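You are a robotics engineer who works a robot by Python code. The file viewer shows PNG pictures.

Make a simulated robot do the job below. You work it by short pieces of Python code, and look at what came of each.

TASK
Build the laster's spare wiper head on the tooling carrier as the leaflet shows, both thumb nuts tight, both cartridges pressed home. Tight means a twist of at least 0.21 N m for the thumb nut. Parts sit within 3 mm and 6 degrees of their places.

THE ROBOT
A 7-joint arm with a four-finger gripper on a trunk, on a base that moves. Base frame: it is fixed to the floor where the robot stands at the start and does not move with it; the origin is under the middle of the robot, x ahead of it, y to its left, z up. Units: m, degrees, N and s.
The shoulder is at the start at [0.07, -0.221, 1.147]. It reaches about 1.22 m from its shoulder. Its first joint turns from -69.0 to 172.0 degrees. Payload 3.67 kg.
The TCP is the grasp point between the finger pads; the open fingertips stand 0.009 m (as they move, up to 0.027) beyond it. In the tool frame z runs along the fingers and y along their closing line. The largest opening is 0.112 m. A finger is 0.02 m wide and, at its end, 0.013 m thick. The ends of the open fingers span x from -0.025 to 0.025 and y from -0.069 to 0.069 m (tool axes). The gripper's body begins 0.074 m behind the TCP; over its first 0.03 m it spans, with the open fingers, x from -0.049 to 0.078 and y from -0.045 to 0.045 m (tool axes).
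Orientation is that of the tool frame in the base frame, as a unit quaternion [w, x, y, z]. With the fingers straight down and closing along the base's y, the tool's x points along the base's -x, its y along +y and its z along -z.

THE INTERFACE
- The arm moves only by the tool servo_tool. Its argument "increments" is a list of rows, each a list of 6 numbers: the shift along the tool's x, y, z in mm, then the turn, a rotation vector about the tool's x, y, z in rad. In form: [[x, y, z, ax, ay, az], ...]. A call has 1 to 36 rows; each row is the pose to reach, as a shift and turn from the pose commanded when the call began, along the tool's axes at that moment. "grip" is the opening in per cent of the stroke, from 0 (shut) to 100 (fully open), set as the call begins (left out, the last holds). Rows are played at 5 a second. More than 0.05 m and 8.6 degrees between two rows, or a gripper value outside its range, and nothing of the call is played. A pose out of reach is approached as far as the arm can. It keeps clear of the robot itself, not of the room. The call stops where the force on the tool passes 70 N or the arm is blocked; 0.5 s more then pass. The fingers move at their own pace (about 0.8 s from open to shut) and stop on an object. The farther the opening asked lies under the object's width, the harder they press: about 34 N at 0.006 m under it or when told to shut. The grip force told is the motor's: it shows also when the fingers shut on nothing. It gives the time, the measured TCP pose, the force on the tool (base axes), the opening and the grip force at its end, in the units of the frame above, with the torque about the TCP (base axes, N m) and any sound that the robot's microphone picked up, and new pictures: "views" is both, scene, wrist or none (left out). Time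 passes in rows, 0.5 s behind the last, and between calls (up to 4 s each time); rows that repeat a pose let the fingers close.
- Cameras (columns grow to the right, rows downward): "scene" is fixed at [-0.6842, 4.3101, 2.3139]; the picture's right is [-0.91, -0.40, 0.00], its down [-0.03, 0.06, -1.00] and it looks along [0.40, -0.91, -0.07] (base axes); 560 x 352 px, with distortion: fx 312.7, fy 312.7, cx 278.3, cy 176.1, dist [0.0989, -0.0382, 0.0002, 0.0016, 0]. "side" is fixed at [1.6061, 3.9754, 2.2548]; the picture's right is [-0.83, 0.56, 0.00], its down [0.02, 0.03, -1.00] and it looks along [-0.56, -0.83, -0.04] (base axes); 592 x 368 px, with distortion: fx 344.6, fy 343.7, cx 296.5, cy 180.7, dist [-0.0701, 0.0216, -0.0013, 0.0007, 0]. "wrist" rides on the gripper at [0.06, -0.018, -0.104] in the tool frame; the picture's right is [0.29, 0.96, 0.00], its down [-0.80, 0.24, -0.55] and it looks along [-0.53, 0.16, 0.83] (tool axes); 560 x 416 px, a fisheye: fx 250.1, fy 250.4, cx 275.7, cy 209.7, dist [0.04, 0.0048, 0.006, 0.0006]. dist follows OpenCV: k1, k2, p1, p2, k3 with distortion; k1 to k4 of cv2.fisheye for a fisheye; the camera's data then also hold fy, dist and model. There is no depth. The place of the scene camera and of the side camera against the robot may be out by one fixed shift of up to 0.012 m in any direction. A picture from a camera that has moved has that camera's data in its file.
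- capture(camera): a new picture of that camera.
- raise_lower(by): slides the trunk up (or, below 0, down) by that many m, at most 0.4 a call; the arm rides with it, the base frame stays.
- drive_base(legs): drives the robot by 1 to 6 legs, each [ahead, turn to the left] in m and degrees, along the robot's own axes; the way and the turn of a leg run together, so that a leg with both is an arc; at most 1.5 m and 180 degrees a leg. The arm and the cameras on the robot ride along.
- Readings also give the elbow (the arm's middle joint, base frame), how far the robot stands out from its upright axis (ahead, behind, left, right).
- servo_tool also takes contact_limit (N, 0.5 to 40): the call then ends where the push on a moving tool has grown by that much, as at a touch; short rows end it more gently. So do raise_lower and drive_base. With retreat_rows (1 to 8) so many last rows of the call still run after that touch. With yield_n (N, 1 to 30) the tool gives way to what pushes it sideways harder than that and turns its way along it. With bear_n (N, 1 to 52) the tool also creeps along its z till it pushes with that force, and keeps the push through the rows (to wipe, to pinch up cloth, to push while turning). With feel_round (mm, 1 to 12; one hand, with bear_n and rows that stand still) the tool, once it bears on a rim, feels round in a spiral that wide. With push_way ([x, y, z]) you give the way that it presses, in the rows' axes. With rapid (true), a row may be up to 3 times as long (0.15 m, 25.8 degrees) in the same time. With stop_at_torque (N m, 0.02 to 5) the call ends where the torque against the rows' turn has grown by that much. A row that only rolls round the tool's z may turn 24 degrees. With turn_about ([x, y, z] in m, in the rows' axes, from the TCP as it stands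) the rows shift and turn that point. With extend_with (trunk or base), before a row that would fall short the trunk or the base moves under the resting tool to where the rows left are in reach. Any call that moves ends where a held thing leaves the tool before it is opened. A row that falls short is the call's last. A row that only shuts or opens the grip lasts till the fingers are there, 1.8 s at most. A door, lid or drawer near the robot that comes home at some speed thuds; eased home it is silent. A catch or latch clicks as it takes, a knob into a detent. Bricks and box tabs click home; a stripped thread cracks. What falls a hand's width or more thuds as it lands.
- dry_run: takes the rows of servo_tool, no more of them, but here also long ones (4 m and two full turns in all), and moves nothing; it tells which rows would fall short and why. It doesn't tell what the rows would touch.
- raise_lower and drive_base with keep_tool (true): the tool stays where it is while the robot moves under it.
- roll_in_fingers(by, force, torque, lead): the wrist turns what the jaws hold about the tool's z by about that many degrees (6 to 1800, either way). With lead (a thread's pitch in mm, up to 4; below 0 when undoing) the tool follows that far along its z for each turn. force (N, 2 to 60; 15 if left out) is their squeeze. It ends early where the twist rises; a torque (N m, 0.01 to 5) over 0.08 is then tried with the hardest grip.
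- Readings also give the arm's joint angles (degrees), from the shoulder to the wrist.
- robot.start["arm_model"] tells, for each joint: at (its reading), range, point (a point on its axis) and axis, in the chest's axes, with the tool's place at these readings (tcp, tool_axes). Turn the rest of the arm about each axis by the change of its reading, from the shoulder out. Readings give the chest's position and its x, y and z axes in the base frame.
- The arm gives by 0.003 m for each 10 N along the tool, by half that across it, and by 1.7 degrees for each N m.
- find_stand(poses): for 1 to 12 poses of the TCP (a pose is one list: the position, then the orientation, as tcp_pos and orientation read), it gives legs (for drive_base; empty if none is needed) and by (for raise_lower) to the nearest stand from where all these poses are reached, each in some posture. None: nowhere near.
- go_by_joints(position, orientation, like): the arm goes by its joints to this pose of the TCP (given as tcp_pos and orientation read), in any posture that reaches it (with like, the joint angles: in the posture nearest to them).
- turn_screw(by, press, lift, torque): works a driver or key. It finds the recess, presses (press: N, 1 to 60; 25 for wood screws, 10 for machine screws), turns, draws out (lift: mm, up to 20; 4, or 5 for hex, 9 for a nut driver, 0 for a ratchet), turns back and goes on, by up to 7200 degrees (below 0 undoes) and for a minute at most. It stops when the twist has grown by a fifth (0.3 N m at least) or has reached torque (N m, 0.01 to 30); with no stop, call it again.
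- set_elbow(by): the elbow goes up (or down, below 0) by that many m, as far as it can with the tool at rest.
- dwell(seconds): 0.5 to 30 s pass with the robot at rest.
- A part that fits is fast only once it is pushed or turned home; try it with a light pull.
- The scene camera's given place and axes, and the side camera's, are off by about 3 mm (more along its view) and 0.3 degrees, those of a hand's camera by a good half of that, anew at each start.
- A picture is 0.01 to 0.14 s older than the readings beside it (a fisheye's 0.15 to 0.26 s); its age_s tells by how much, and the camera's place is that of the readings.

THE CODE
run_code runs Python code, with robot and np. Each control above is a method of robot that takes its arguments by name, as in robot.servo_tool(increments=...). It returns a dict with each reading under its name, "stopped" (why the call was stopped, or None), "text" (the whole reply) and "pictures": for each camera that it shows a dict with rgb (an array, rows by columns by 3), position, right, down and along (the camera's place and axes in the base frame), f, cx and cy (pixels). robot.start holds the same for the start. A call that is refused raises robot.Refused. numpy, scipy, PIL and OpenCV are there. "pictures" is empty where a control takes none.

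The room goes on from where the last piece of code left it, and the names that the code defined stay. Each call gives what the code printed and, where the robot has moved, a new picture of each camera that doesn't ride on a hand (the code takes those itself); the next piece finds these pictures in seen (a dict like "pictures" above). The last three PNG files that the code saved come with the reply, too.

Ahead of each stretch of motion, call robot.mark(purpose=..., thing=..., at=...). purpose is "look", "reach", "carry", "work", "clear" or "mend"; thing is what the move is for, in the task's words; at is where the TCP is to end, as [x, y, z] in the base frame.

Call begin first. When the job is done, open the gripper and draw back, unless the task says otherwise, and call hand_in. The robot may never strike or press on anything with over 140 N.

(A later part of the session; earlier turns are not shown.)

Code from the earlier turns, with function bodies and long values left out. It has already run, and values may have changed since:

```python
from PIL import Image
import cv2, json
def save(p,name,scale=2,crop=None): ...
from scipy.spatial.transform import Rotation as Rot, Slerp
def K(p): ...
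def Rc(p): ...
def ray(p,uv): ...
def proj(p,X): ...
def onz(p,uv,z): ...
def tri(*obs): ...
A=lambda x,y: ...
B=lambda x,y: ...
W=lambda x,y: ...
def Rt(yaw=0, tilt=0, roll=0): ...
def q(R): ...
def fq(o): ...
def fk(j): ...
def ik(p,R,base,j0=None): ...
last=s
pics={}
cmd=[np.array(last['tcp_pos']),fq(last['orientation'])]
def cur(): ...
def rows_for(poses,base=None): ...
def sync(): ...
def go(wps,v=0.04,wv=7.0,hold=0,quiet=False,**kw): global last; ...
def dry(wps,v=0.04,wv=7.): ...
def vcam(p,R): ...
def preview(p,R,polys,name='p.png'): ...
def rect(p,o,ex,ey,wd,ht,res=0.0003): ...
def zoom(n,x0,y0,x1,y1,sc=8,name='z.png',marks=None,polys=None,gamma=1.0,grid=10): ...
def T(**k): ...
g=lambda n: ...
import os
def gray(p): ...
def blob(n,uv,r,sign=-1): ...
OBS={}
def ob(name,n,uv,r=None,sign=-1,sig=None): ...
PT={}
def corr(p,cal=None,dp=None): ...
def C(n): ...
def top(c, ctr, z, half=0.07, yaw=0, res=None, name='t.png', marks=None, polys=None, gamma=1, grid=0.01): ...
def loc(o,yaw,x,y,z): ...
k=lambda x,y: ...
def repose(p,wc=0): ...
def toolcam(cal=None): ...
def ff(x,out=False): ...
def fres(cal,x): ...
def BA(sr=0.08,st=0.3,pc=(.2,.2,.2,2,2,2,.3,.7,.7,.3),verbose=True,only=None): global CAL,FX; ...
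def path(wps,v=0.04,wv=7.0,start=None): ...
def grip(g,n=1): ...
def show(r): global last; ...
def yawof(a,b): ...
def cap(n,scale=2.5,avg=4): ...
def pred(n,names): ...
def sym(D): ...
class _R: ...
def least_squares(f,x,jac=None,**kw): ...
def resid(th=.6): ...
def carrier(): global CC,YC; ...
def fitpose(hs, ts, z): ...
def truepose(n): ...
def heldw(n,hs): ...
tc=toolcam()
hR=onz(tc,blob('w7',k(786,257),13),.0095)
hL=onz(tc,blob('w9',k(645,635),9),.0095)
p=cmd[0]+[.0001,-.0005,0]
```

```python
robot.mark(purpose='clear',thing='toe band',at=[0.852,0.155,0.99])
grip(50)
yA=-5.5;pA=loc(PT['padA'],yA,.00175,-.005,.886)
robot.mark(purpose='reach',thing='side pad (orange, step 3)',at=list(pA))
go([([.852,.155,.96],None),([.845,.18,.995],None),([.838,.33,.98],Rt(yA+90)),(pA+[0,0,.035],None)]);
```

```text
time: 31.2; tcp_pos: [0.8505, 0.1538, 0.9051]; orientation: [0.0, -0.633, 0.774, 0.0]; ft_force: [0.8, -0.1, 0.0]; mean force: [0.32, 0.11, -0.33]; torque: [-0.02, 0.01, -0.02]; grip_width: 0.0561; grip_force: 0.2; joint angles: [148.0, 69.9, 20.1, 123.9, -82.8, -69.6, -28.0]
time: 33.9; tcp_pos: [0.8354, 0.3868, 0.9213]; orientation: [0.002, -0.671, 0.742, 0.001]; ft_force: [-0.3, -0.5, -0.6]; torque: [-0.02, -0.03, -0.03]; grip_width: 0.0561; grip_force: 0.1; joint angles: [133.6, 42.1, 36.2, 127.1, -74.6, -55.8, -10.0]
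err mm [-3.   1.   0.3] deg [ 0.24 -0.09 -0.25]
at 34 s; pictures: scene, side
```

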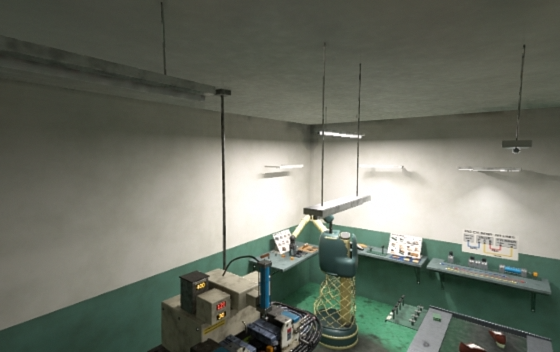

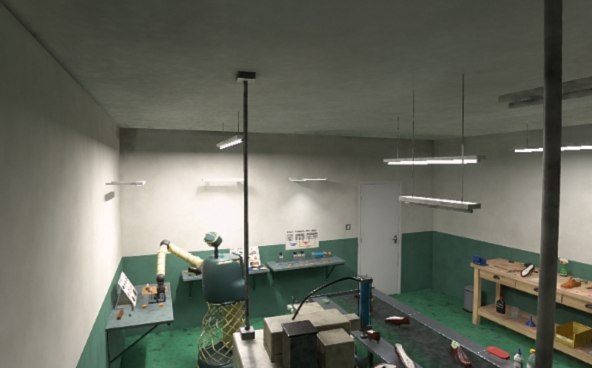

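```python
cap('w12',2);top('w12',PT['padA'],.8762,.035,yA,name='b.png');
```

```text
at 34 s; pictures: w.png, b.png
```

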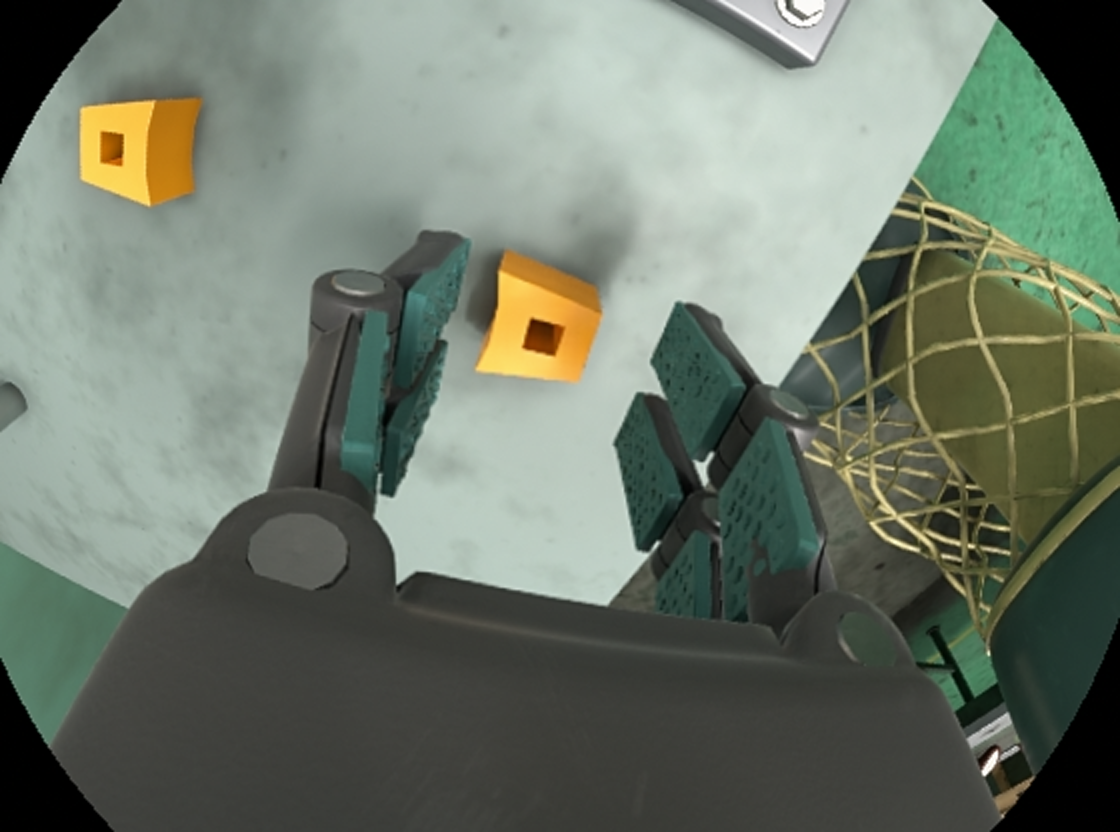

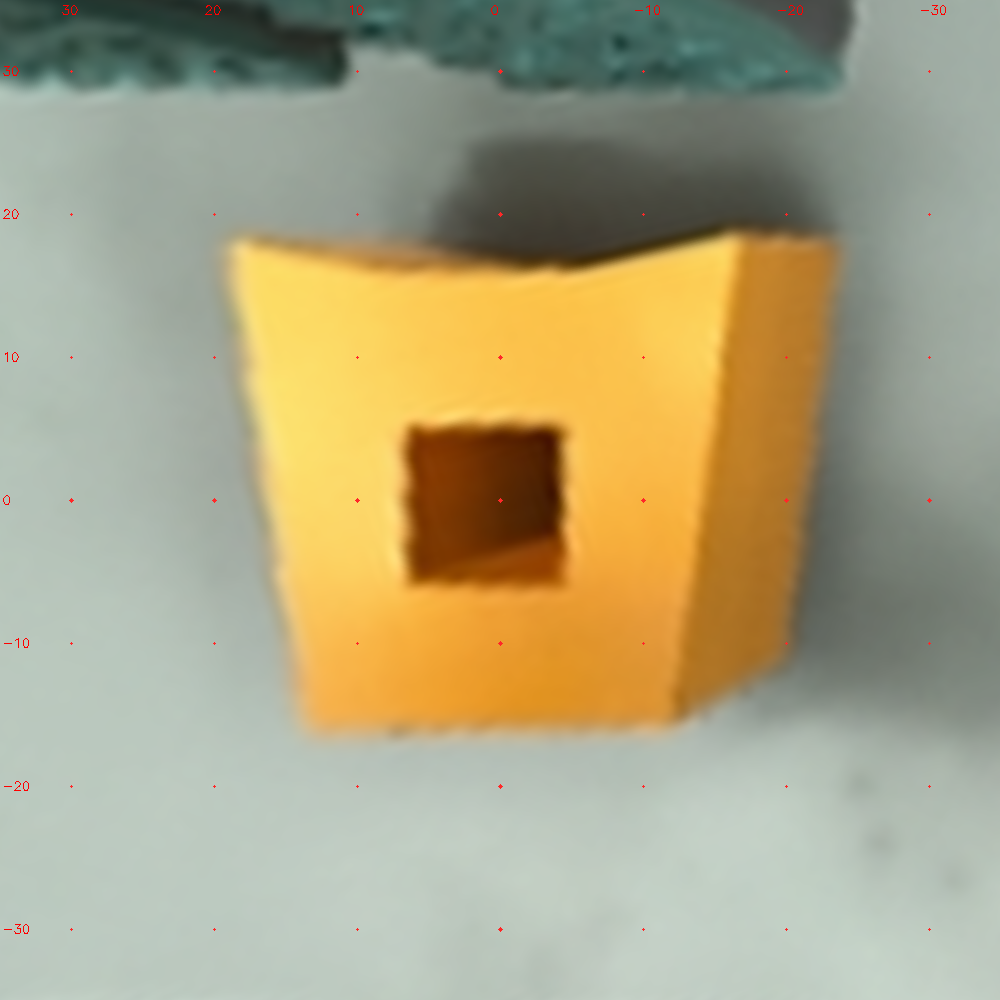

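```python
sync()
r=go([(loc(PT['padA'],yA,.001,-.004,.886),Rt(85.2))],v=.02)
assert not r['stopped']
r=grip(0);assert .03<r['grip_width']<.037
cap('w13');save(pics['w13'],'a.png',1.5)
pL=loc(PT['postL'],YC,-.005,-.001,.905)
robot.mark(purpose='carry',thing='side pad onto the left square post',at=list(pL))
go([(cmd[0]+[0,-.005,.045],None),([.80,.28,.975],Rt(20)),(pL+[0,0,.035],Rt(YC))],wv=8);os.remove('w.png')
```

```text
time: 35.0; tcp_pos: [0.8385, 0.3854, 0.8862]; orientation: [0.001, -0.677, 0.736, -0.002]; ft_force: [0.3, -0.2, 0.2]; torque: [0.02, -0.01, -0.01]; grip_width: 0.0561; grip_force: 0.1; joint angles: [130.6, 41.0, 34.9, 126.6, -78.2, -53.4, -9.2]
err mm [ 0.7 -1.5  0.2] deg [-0.09 -0.24  0.02]
time: 35.7; tcp_pos: [0.8388, 0.3854, 0.8859]; orientation: [-0.001, -0.677, 0.736, 0.0]; ft_force: [0.0, -0.3, 0.4]; mean force: [-0.36, 0.06, 0.14]; torque: [0.0, 0.0, 0.01]; grip_width: 0.0347; grip_force: 33.4; joint angles: [130.5, 40.9, 34.9, 126.4, -77.8, -53.5, -9.5]
time: 39.3; tcp_pos: [0.7857, 0.2211, 0.9414]; orientation: [-0.002, 0.107, 0.994, 0.0]; ft_force: [-0.2, 0.1, -0.9]; torque: [-0.01, 0.01, 0.01]; grip_width: 0.0347; grip_force: 33.8; joint angles: [158.4, 54.7, 9.2, 134.1, -74.7, -56.9, 70.4]
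err mm [ 1.6 -1.2  1.4] deg [0.02 0.23 0.04]
at 39 s; pictures: scene, side, a.png
```

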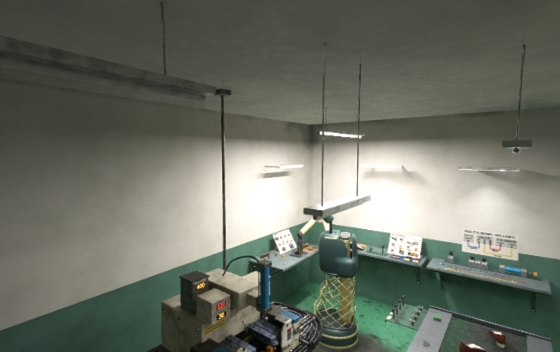

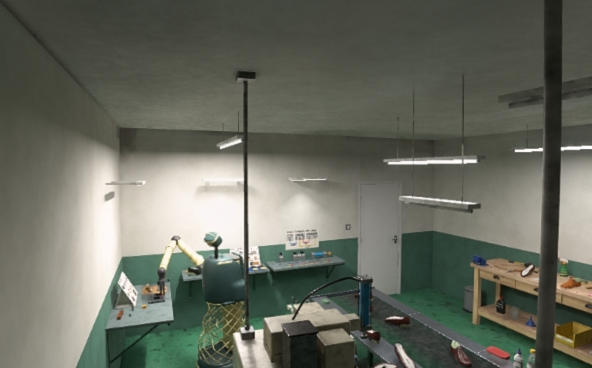

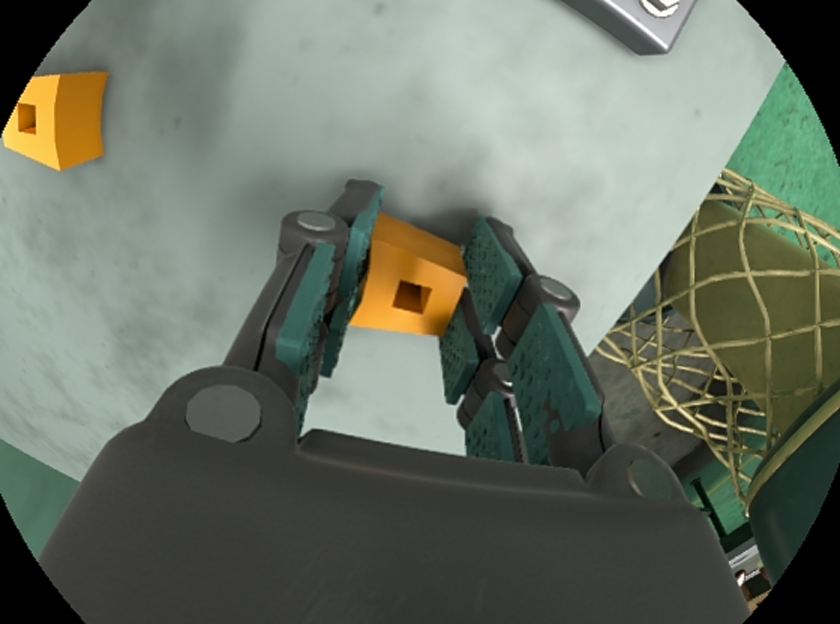

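```python
cap('w14');print(pred('w14',['washFL','washFR','postR','postL','pinL','pinR','studL','studR','washRL','padB']))
```

```text
{'washFL': array([341.8, 153.7]), 'washFR': array([89.8, 92.7]), 'postR': array([125.5, 127.2]), 'postL': array([276. , 163.6]), 'pinL': array([239.4, 257.4]), 'pinR': array([124. , 227.5]), 'studL': array([246.5, 329.4]), 'studR': array([ 89.1, 287.6]), 'washRL': array([284.3, 277.7]), 'padB': array([356.6, 319.8])}
at 39 s; pictures: w.png
```

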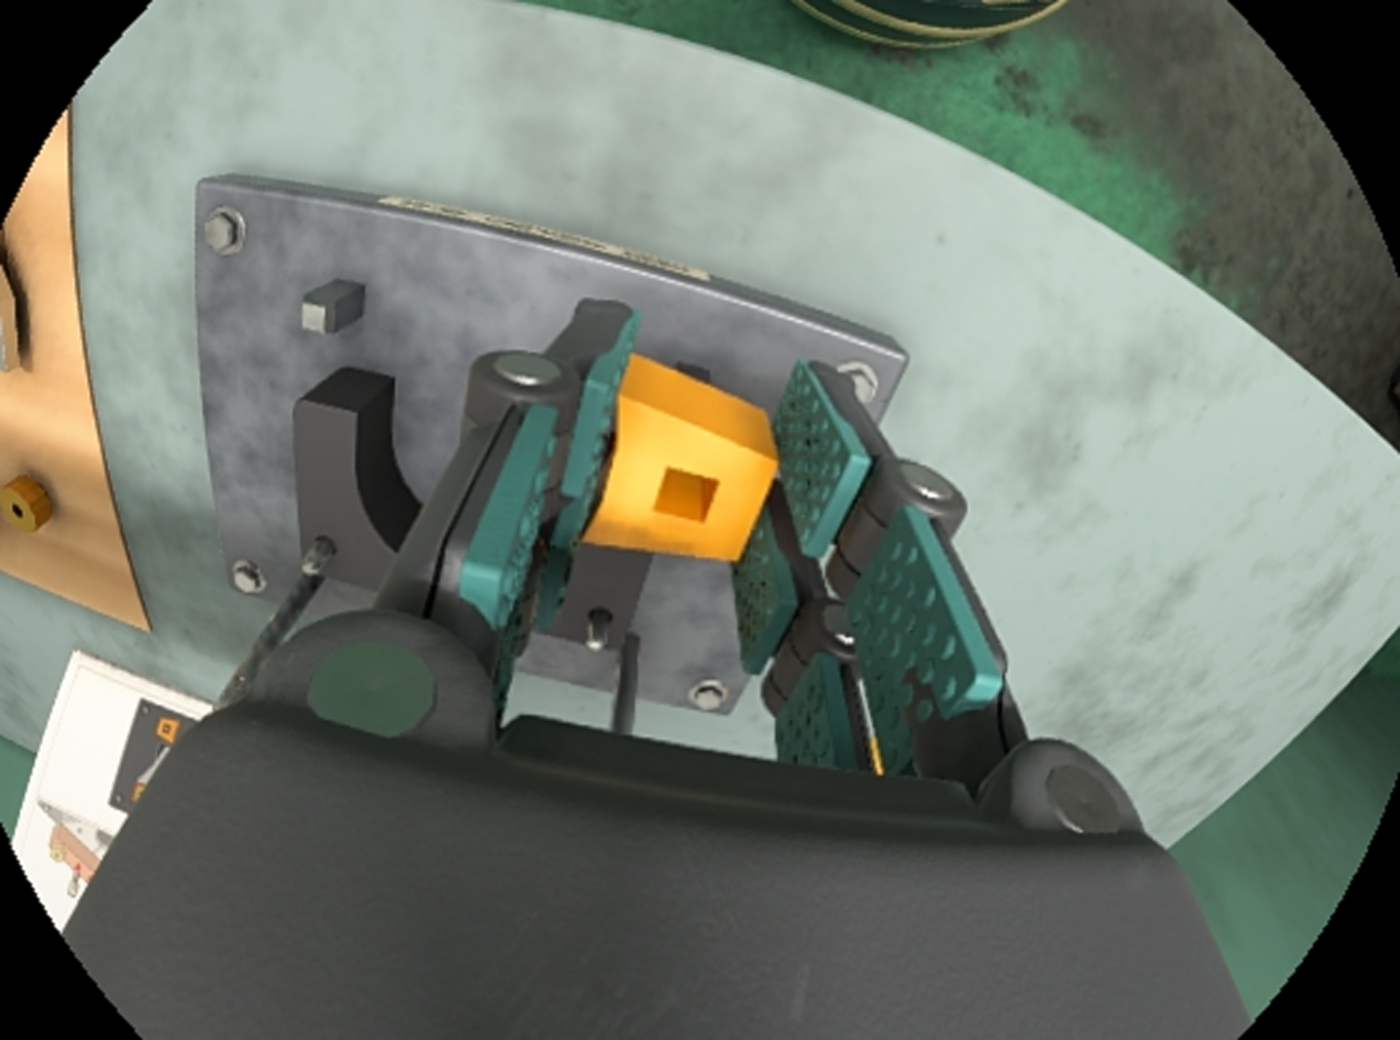

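```python
def tiles(n,names,half=14,sc=14,name='t.png'):
    out=[]
    for a in names:
        X=PT[a] if isinstance(a,str) else None
        u=proj(C(n),X) if X is not None else np.array(a)
        x0=int(np.clip(round(u[0])-half,0,560-2*half));y0=int(np.clip(round(u[1])-half,0,416-2*half))
        im=zoom(C(n),x0,y0,x0+2*half,y0+2*half,sc,None,marks=[X] if X is not None else None,grid=5)
        cv2.putText(im,f'{a} {u.round(1)}',(4,2*half*sc-8),0,.55,(255,255,0),1);out.append(im)
    while len(out)%3: out.append(out[0]*0)
    Image.fromarray(np.vstack([np.hstack(out[i:i+3]) for i in range(0,len(out),3)])).save(name)
def held(n,z,half=.035,ctr=(0,0),name='h.png',**kw):
    # view of the plane z (tool frame): picture up = -x tool, left = +y tool
    c=corr(vcam([0,0,0],Rt(0)));c['rgb']=pics[n]['rgb'];return top(c,(-ctr[0],ctr[1]),-z,half,0,name=name,**kw)
tiles('w14',['washFL','washFR','postR','pinL','pinR','washRL']);held('w14',.0098,.03,grid=.005);
```

```text
at 39 s; pictures: t.png, h.png
```

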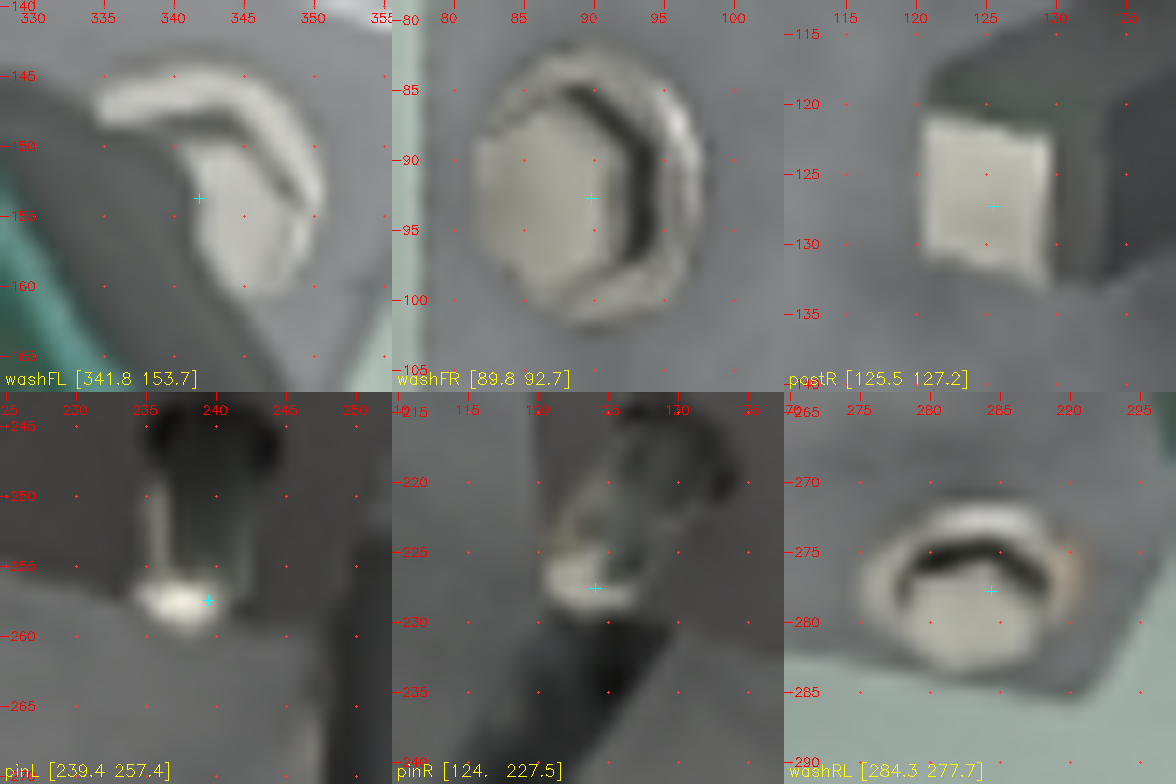

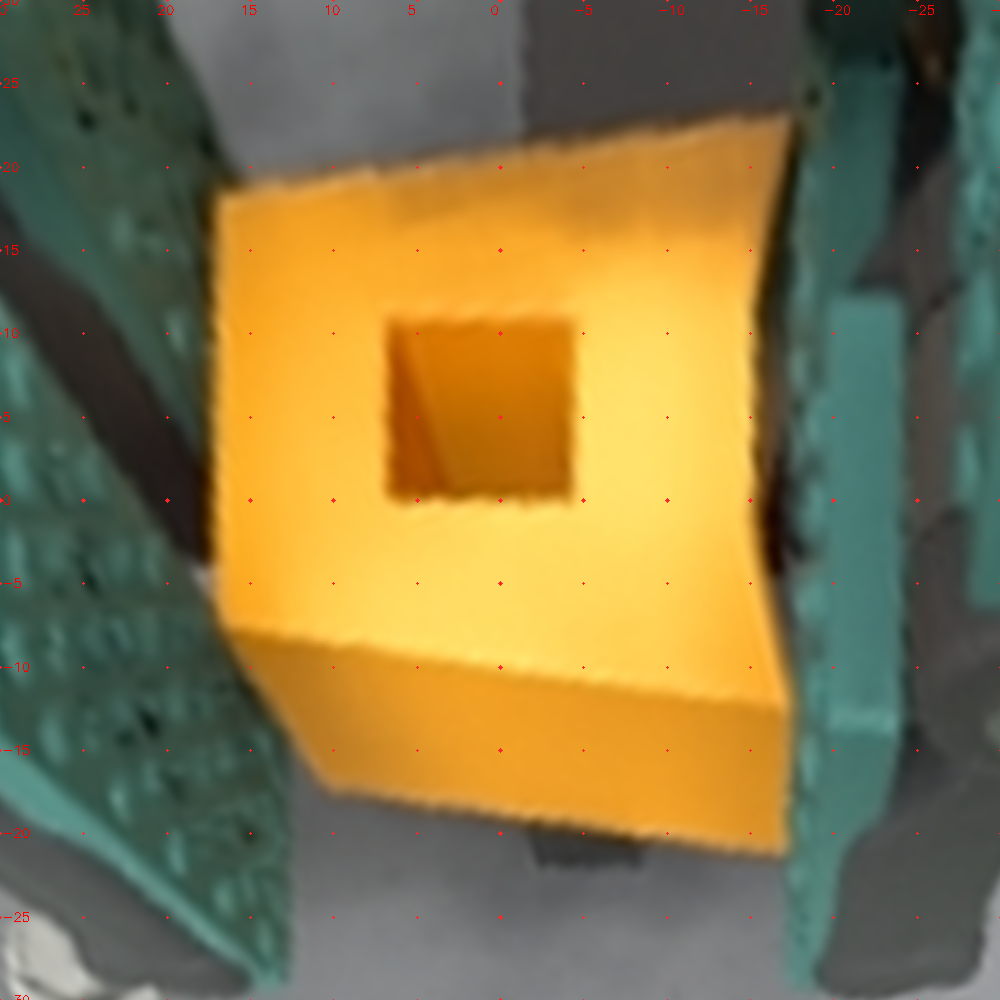

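```python
def obs(n,**kw):
    for a,u in kw.items(): ob(a,n,u,sig=.35)
obs('w14',washFL=(341.2,153.3),washFR=(89.6,91.9),postR=(125,126.8),pinL=(237.6,257.8),pinR=(123.2,227.2),washRL=(283.2,277.2))
k2=lambda x,y:((x+.5)/2-.5,(y+.5)/2-.5)
ob('studR','w11',k2(455,57),18,1);ob('pinR','w11',k2(641,217),6,1);ob('postR','w11',k2(880,282));ob('washFR','w11',k2(939.5,144.5))
BA(sr=.1,st=.7,only=['pin','stud','post']);resid();carrier()
def align(n,h,target,z):
    # commanded position that puts tool point h over target, TCP (true) at height z
    p,R=truepose(n);e=p+R.apply(h)-target;print('offset mm',(e*1000).round(2),'true-cmd',((p-cmd[0])*1000).round(2),'rot',np.degrees((R*cmd[1].inv()).as_rotvec()).round(2))
    cmd[0]=p
    return np.array([p[0]-e[0],p[1]-e[1],z])
p=align('w14',[-.0054,.0011,.036],PT['postL'],.930)
r=go([(p,None),([p[0],p[1],.902],None)],v=.005,contact_limit=8)
```

```text
cost 71 dof 191
CAL [ 0.05 -0.09  0.06 -0.87  2.44  2.38  0.   -0.29 -0.25 -0.1 ] +- [0.11 0.12 0.05 0.24 0.2  0.56 0.15 0.53 0.51 0.13]
w10 [-0.05 -0.07  0.02  0.76 -0.05 -0.66] rms 0.3
w11 [ 0.    0.01 -0.06 -0.82 -0.18 -0.41] rms 0.18
w14 [-0.03 -0.01  0.12  0.18  0.57  0.2 ] rms 0.2
postR [0.7667 0.1183 0.8907] [0.4 0.4 0.7]
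postL [0.7894 0.2222 0.8907] [0.4 0.4 0.7]
pinL [0.8582 0.1998 0.9094] [0.3 0.3 0.7]
studL [0.8947 0.2082 0.9488] [0.4 0.3 0.8]
pinR [0.8386 0.11   0.9094] [0.4 0.4 0.7]
studR [0.8682 0.0872 0.9488] [0.4 0.4 0.8]
pinRb [0.8386 0.11   0.8696] [0.4 0.4 0.9]
pinLb [0.8582 0.1998 0.8696] [0.3 0.3 0.9]
studLb [0.8947 0.2082 0.8696] [0.4 0.3 0.9]
studRb [0.8682 0.0872 0.8696] [0.4 0.4 0.9]
res pinL w0 [-0.7  1.2]
res studL w2 [-0.2  0.8]
res studRb w10 [-0.7 -0.2]
carrier -12.33 [0.8484 0.1549 0.9094]
offset mm [ 1.84 -0.53 14.94] true-cmd [ 1.78 -0.51  1.62] rot [-0.    0.21  0.16]
time: 41.8; tcp_pos: [0.7848, 0.2213, 0.9061]; orientation: [-0.002, 0.106, 0.994, 0.0]; ft_force: [-0.8, -0.2, 2.0]; torque: [-0.01, 0.01, 0.01]; grip_width: 0.0347; grip_force: 33.9; joint angles: [154.1, 54.2, 8.8, 134.3, -78.7, -53.5, 72.7]; stopped in row 10: the force on the tool changed by as much as was asked; the commanded pose now lies on the row's line, as far along as the tool got
at 42 s; pictures: scene, side
```

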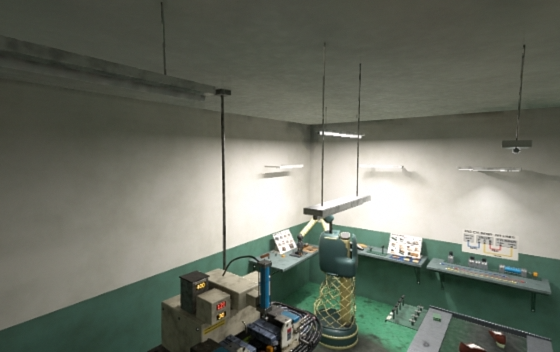

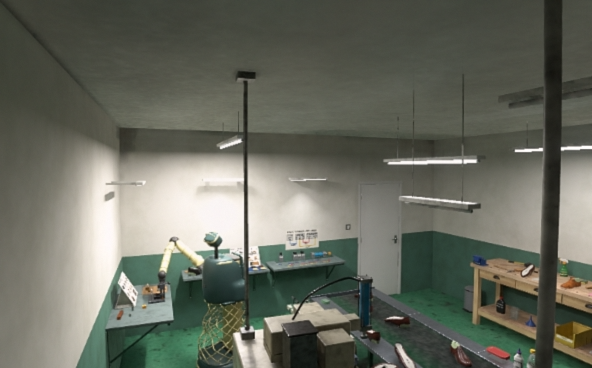

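```python
cmd[0]=np.array([p[0],p[1],.9057]);cmd[1]=Rt(YC)
def go(wps,v=0.04,wv=7.5,hold=0,quiet=False,**kw):
    po=path(wps,v,wv);po+= [po[-1]]*hold
    r=robot.servo_tool(increments=rows_for(po),**kw)
    show(r);p,R=cur()
    if 'bear_n' in kw or 'yield_n' in kw: sync()
    elif r['stopped']:
        al=[tuple(cmd)]+po;best=None
        for i in range(len(po)):
            a,b=al[i][0],al[i+1][0];t=np.clip((p-a)@(b-a)/max((b-a)@(b-a),1e-12),0,1);x=a+t*(b-a);d=np.linalg.norm(x-p)
            if best is None or d<best[0]: best=(d,x,al[i+1][1])
        cmd[0],cmd[1]=best[1:]
        if best[0]>.004 or (R*cmd[1].inv()).magnitude()>.012: print('resync');sync()
    else:
        cmd[0],cmd[1]=po[-1]
        print('err mm',((p-cmd[0])*1000).round(1),'deg',np.degrees((R*cmd[1].inv()).as_rotvec()).round(2))
    return r
robot.mark(purpose='clear',thing='side pad',at=[0.784,0.222,0.96])
grip(50);cap('w15');save(pics['w15'],'a.png',2);os.remove('w.png')
yB=-7;pB=loc(PT['padB'],yB,-.001,-.005,.886)
robot.mark(purpose='reach',thing='second side pad (orange, step 3)',at=list(pB))
go([(cmd[0]+[0,0,.045],None),([.83,.29,.995],Rt(25)),([.96,.337,.97],Rt(75)),(pB+[0,0,.035],Rt(yB+90))],wv=8);
```

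```text
time: 42.4; tcp_pos: [0.7862, 0.2206, 0.9057]; orientation: [-0.002, 0.106, 0.994, 0.0]; ft_force: [0.3, 0.0, 0.2]; mean force: [-0.55, 0.23, 0.59]; torque: [-0.02, 0.01, 0.0]; grip_width: 0.0559; grip_force: 0.0; joint angles: [153.9, 54.1, 8.9, 134.1, -78.6, -53.5, 72.6]
time: 46.2; tcp_pos: [0.9959, 0.3356, 0.919]; orientation: [0.0, -0.663, 0.749, 0.001]; ft_force: [-1.3, 0.0, 0.0]; torque: [-0.01, -0.02, -0.02]; grip_width: 0.0559; grip_force: 0.1; joint angles: [126.4, 42.5, 38.6, 105.4, -68.3, -61.2, -28.9]
err mm [ 1.7 -1.5 -2. ] deg [0.09 0.08 0.03]
at 46 s; pictures: scene, side, a.png
```

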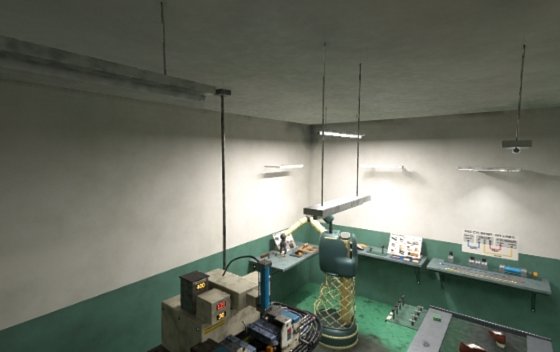

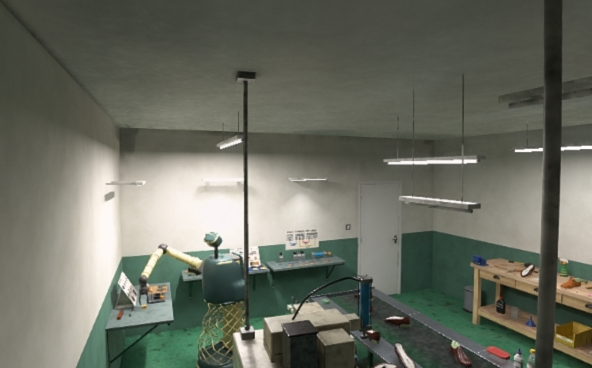

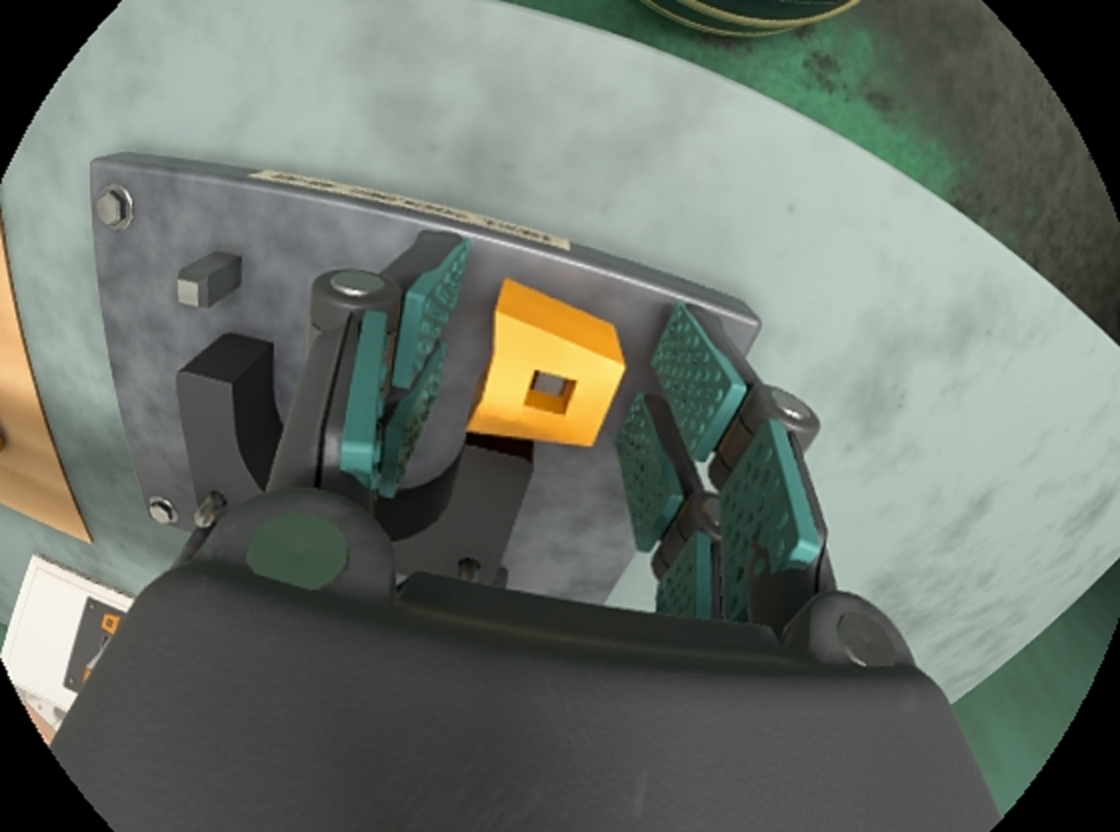

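```python
cap('w16',2);top('w16',PT['padB'],.8762,.035,yB,name='b.png');
```

```text
at 46 s; pictures: w.png, b.png
```

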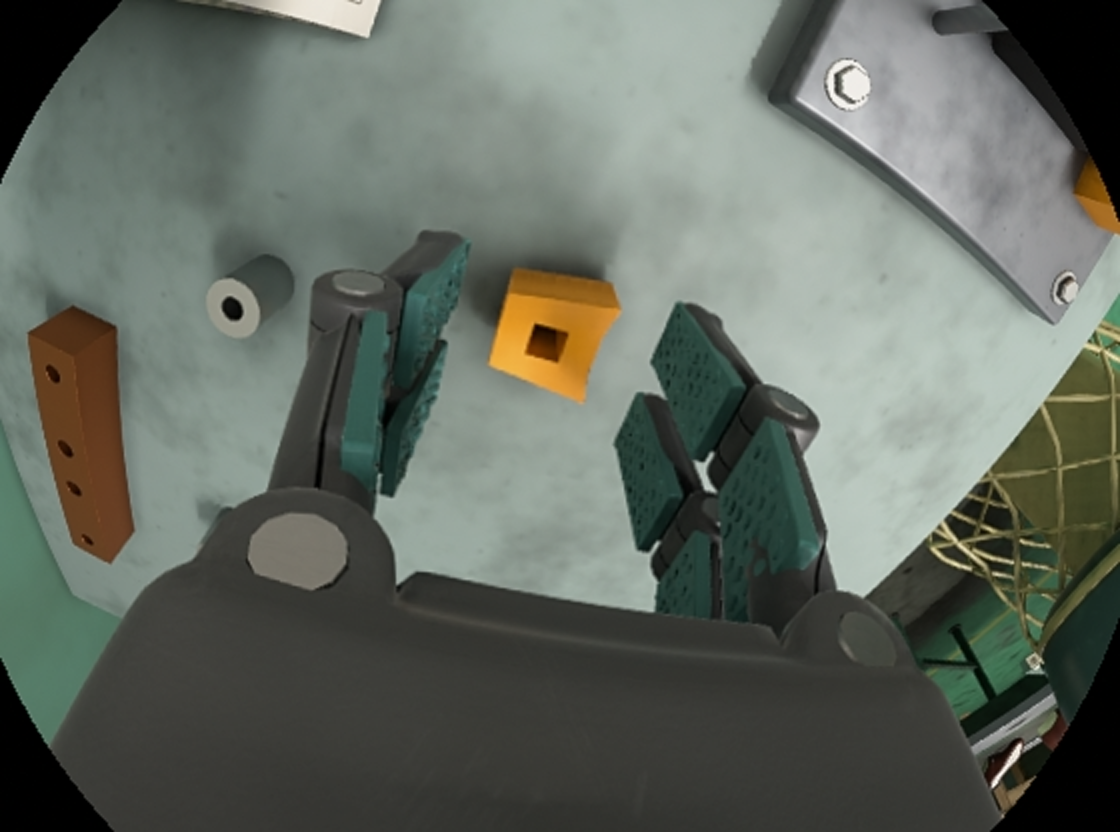

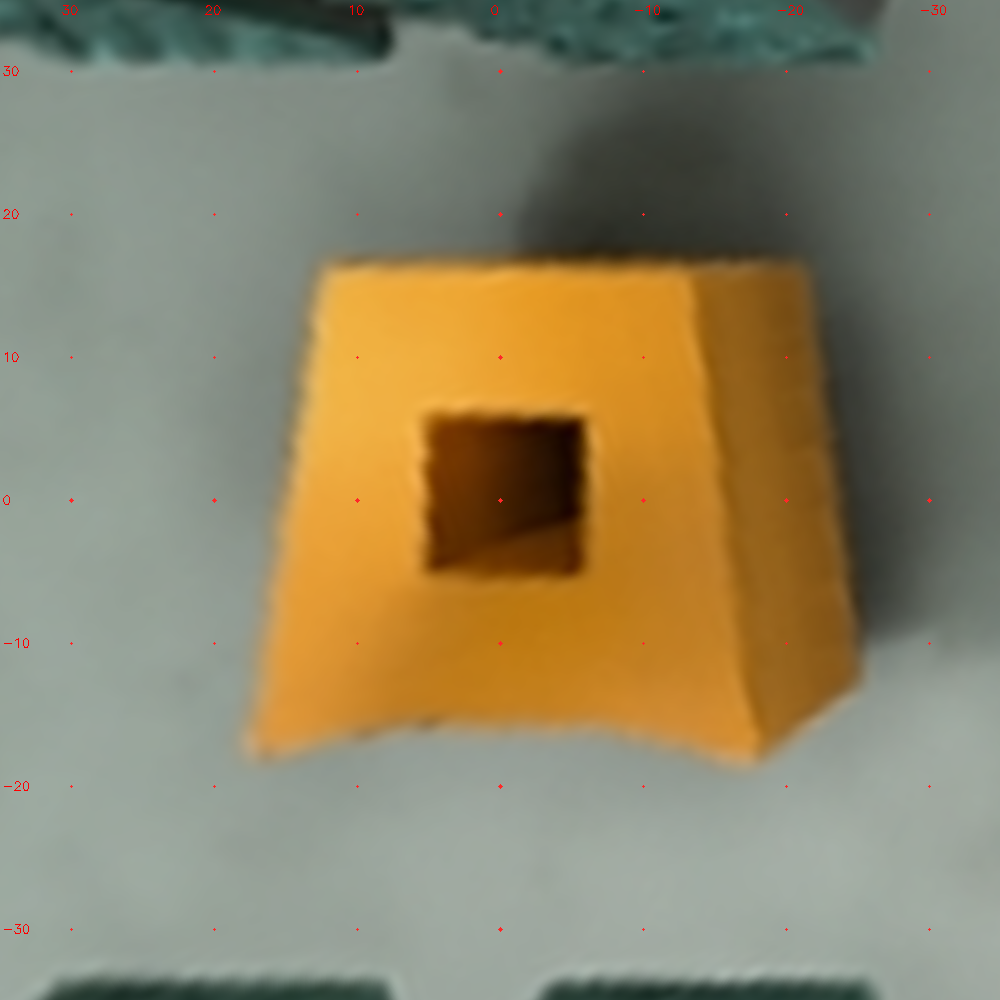

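```python
cmd[0]=cur()[0]+[0,0,.0005]
r=go([(loc(PT['padB'],yB,-.0008,-.0053,.886),Rt(83))],v=.02)
assert not r['stopped']
r=grip(0);assert .03<r['grip_width']<.037
pR=loc(PT['postR'],YC,-.005,.001,.905)
robot.mark(purpose='carry',thing='side pad onto the right square post',at=list(pR))
go([(cmd[0]+[-.005,0,.05],None),([.87,.28,1.005],Rt(40)),([.772,.145,.97],Rt(-5)),(pR+[0,0,.033],Rt(YC))],wv=8);
```

```text
time: 47.3; tcp_pos: [0.993, 0.3376, 0.8864]; orientation: [0.0, -0.663, 0.749, 0.001]; ft_force: [0.6, -0.2, -0.5]; torque: [0.02, 0.0, -0.03]; grip_width: 0.0559; grip_force: 0.1; joint angles: [124.4, 41.6, 37.3, 105.7, -69.8, -58.1, -27.8]
err mm [-1.4  0.9  0.4] deg [0.09 0.08 0.03]
time: 48.4; tcp_pos: [0.9933, 0.3381, 0.8862]; orientation: [0.0, -0.662, 0.749, -0.002]; ft_force: [0.0, 1.3, 0.5]; mean force: [0.25, -0.18, 0.68]; torque: [-0.01, -0.02, -0.01]; grip_width: 0.035; grip_force: 33.7; joint angles: [124.0, 41.8, 37.8, 105.7, -70.6, -58.6, -27.2]
time: 52.7; tcp_pos: [0.7601, 0.1194, 0.9374]; orientation: [0.0, 0.107, 0.994, 0.001]; ft_force: [-0.5, -0.4, -0.4]; torque: [0.01, 0.02, -0.03]; grip_width: 0.035; grip_force: 33.2; joint angles: [162.0, 97.1, 23.5, 134.0, -91.2, -98.5, 62.5]
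err mm [-2.  -1.  -0.6] deg [ 0.11 -0.01  0.04]
at 53 s; pictures: scene, side
```

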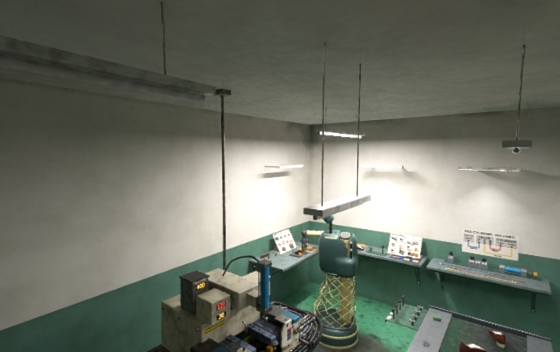

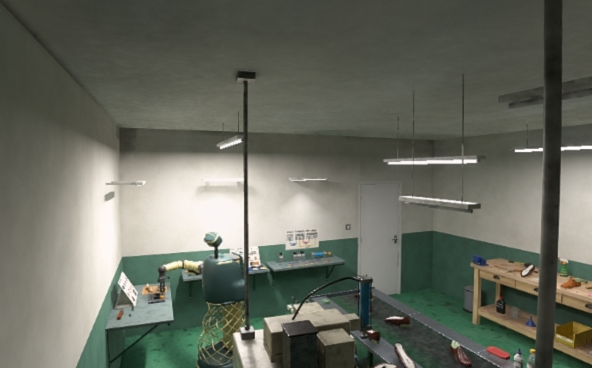

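```python
cap('w17');tiles('w17',['washFL','washFR','pinR']);held('w17',.0098,.03,grid=.005);
```

```text
at 53 s; pictures: w.png, t.png, h.png
```

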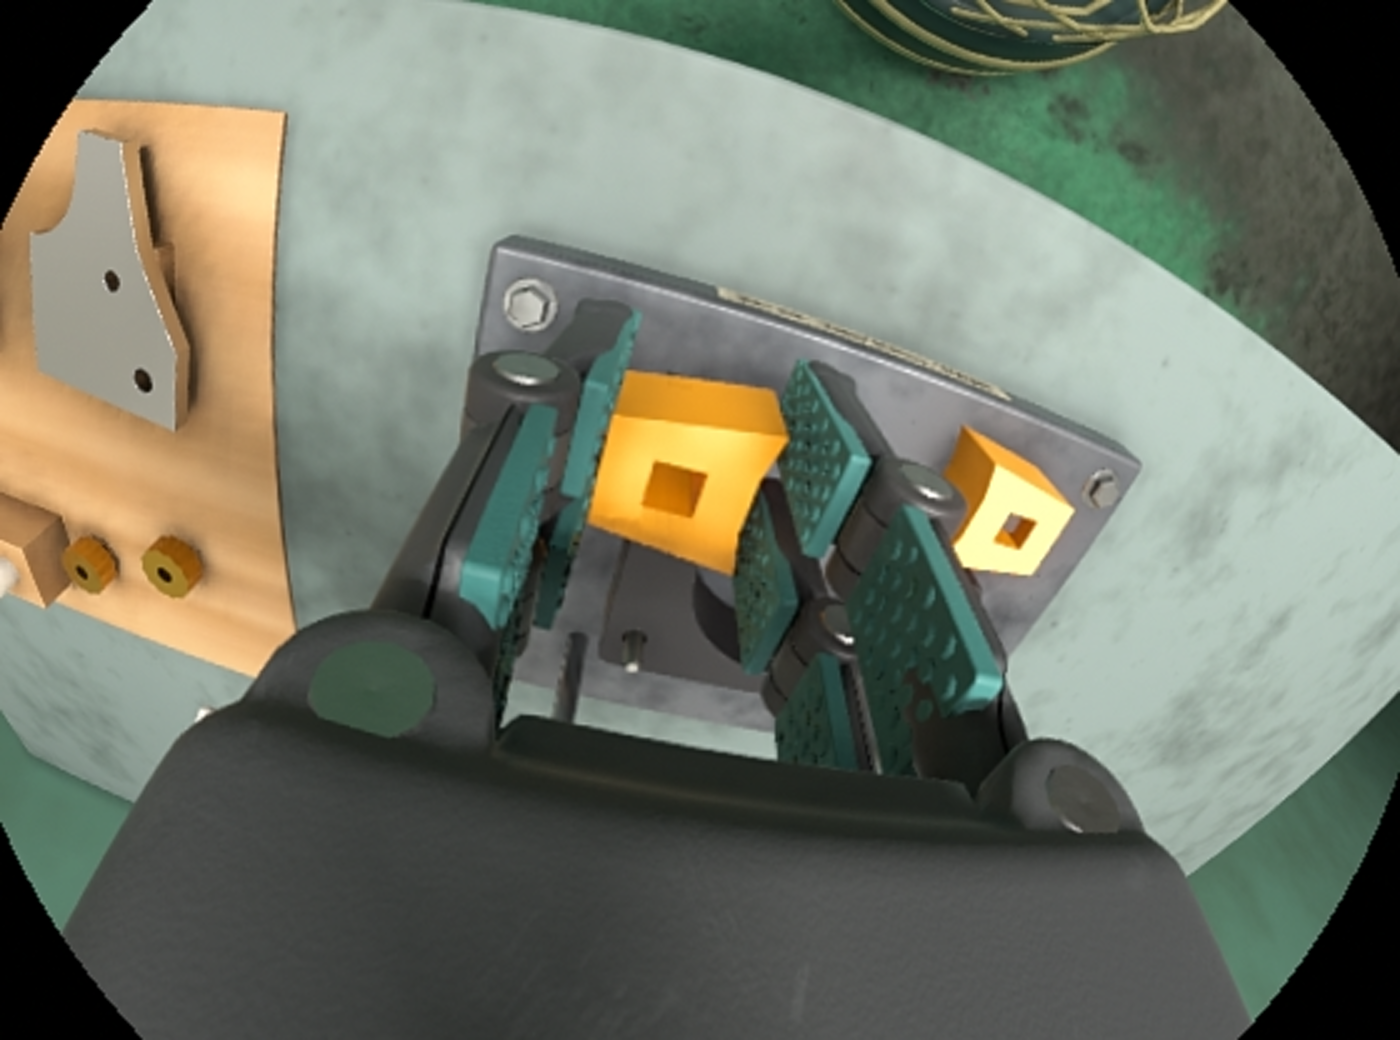

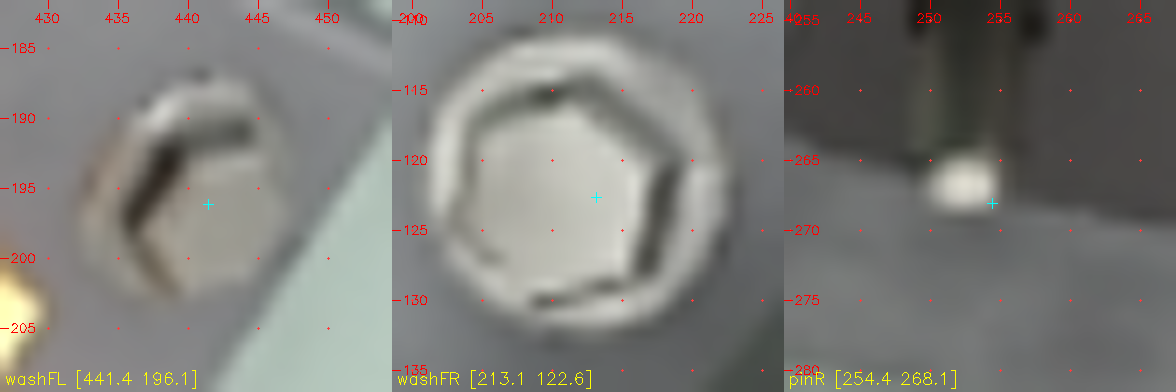

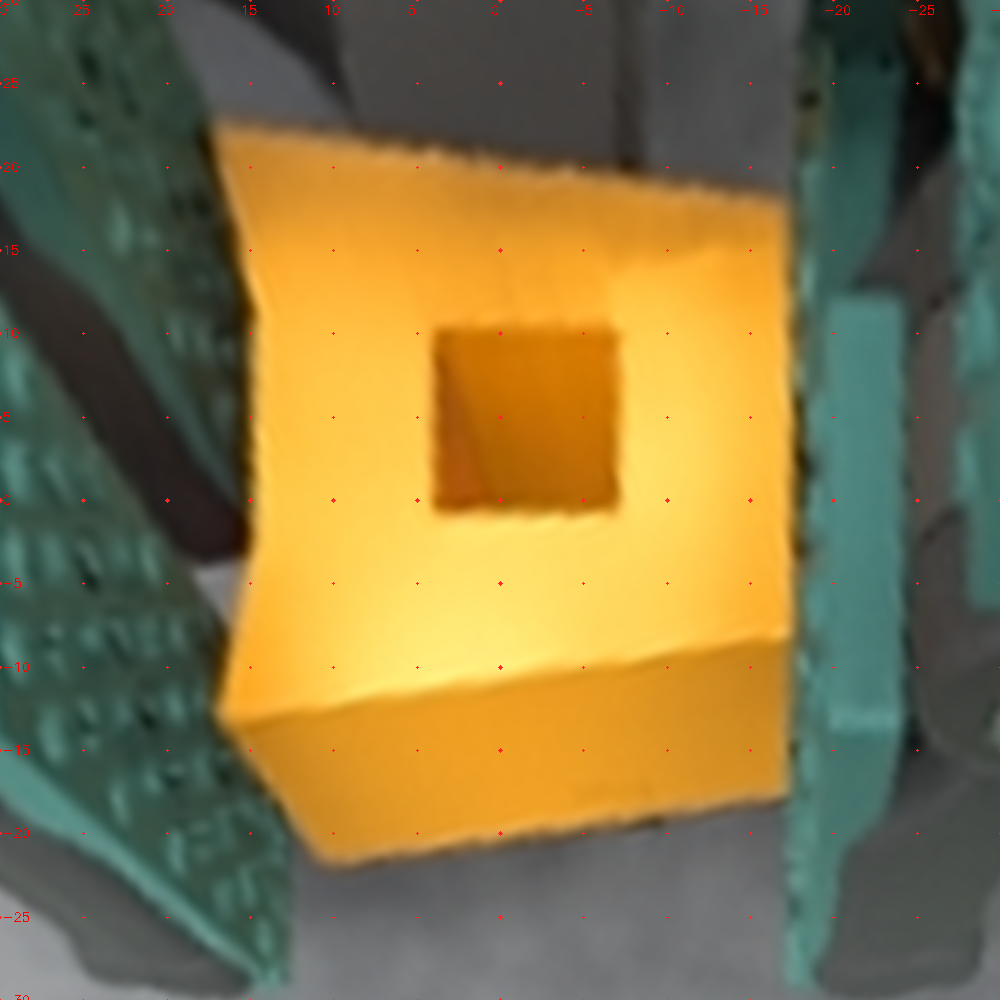

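```python
obs('w17',washFL=(440,195.2),washFR=(211.7,121.5),pinR=(252.4,266.8))
ob('wLh','w17',k(143,380),7);ob('wLp','w17',k(111.5,280),6.5);ob('nutL','w17',k(164.5,574),6);ob('nutR','w17',k(81,570),5)
ob('wLp','w1',k2(82,203),3.5)
ob('sp1','w16',k2(231,308),9);ob('bar1','w16',k2(53,374),7);ob('washRL','w16',k2(847.5,84));ob('leafBL','w16',k2(370,37));ob('padB','w16',k2(547,342))
BA(sr=.1,st=.7,only=['post','w','nut','sp']);resid();carrier();print(last['elbow'])
p=align('w17',[-.0048,-.0016,.036],PT['postR'],.930)
r=go([(p,None),([p[0],p[1],.902],None)],v=.005,contact_limit=8)
```

```text
cost 80 dof 214
CAL [ 0.04 -0.11  0.05 -0.82  2.45  2.35 -0.02 -0.35 -0.25 -0.1 ] +- [0.11 0.11 0.05 0.24 0.19 0.56 0.15 0.53 0.5  0.12]
w14 [-0.03 -0.01  0.11  0.05  0.43  0.08] rms 0.2
w16 [ 0.01 -0.02  0.04  0.25  0.27 -0.03] rms 0.14
w17 [ 0.02 -0.03  0.09  0.34  0.88  0.53] rms 0.08
sp1 [1.1045 0.3432 0.877 ] [0.5 0.4 0.8]
sp2 [1.1489 0.4852 0.877 ] [0.5 0.5 0.8]
postR [0.7666 0.1181 0.8905] [0.4 0.4 0.7]
postL [0.7893 0.222  0.8905] [0.4 0.4 0.7]
wLh [ 0.7668 -0.078   0.8665] [0.9 1.9 2. ]
nutL [ 0.8609 -0.1108  0.8649] [1.9 2.6 2.4]
nutR [ 0.8668 -0.1752  0.8654] [2.  3.1 2.4]
washRL [0.9224 0.2409 0.8697] [0.4 0.3 0.7]
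washFR [0.7426 0.0753 0.8697] [0.4 0.4 0.7]
washFL [0.7854 0.2709 0.8697] [0.4 0.4 0.7]
wLp [ 0.7288 -0.0797  0.8677] [0.7 1.7 1.7]
res pinL w0 [-0.7  1.3]
res studL w2 [-0.2  0.8]
res leafBL w4 [-0.9 -0.2]
res studRb w10 [-0.7 -0.2]
carrier -12.33 [0.8483 0.1547 0.9094]
[0.4294, -0.2241, 1.0908]
offset mm [-1.7  -0.2  11.43] true-cmd [-1.58  0.04 -0.04] rot [ 0.13 -0.04  0.14]
time: 55.1; tcp_pos: [0.7621, 0.1212, 0.9058]; orientation: [0.0, 0.107, 0.994, 0.0]; ft_force: [1.8, -1.0, 1.9]; torque: [-0.04, 0.03, 0.02]; grip_width: 0.035; grip_force: 34.0; joint angles: [147.1, 94.6, 32.3, 133.8, -93.3, -92.2, 62.4]; stopped in row 9: the force on the tool changed by as much as was asked; the commanded pose now lies on the row's line, as far along as the tool got
at 55 s; pictures: scene, side
```

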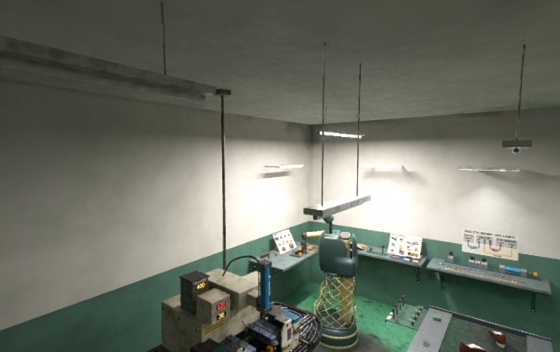

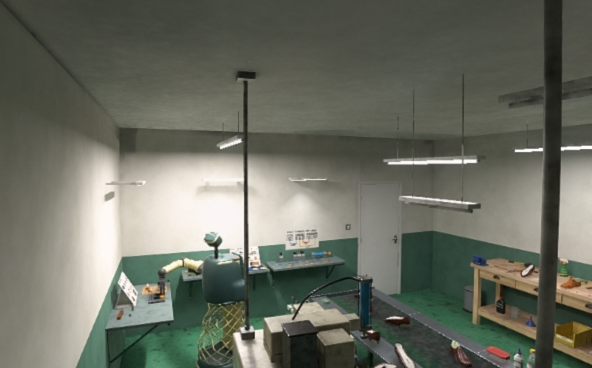

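```python
robot.mark(purpose='clear',thing='side pad',at=[0.762,0.12,0.96])
grip(42);cap('w18');save(pics['w18'],'a.png',2);os.remove('w.png')
pS=np.r_[PT['sp1'][:2],.886]
robot.mark(purpose='reach',thing='spacer (grey sleeve, step 4)',at=list(pS))
go([(cmd[0]+[0,0,.05],None),([.82,.17,1.0],Rt(-18)),([.96,.27,1.0],Rt(-28)),([1.085,.338,.96],Rt(YC-23)),(pS+[0,0,.035],None)]);
```

```text
time: 55.7; tcp_pos: [0.7618, 0.1215, 0.9053]; orientation: [0.0, 0.107, 0.994, 0.001]; ft_force: [1.0, 0.2, 1.0]; mean force: [0.33, -0.28, 0.57]; torque: [-0.02, 0.0, 0.0]; grip_width: 0.047; grip_force: 0.1; joint angles: [147.1, 94.6, 32.2, 133.8, -93.3, -92.2, 62.4]
time: 59.1; tcp_pos: [1.1038, 0.3441, 0.9211]; orientation: [-0.002, 0.304, 0.953, -0.001]; ft_force: [0.3, 0.3, -0.3]; torque: [0.04, 0.0, 0.0]; grip_width: 0.047; grip_force: 0.2; joint angles: [117.6, 37.4, 45.3, 87.3, -64.8, -66.4, 80.0]
err mm [-0.7  0.9  0.1] deg [-0.04  0.25 -0.06]
at 59 s; pictures: scene, side, a.png
```

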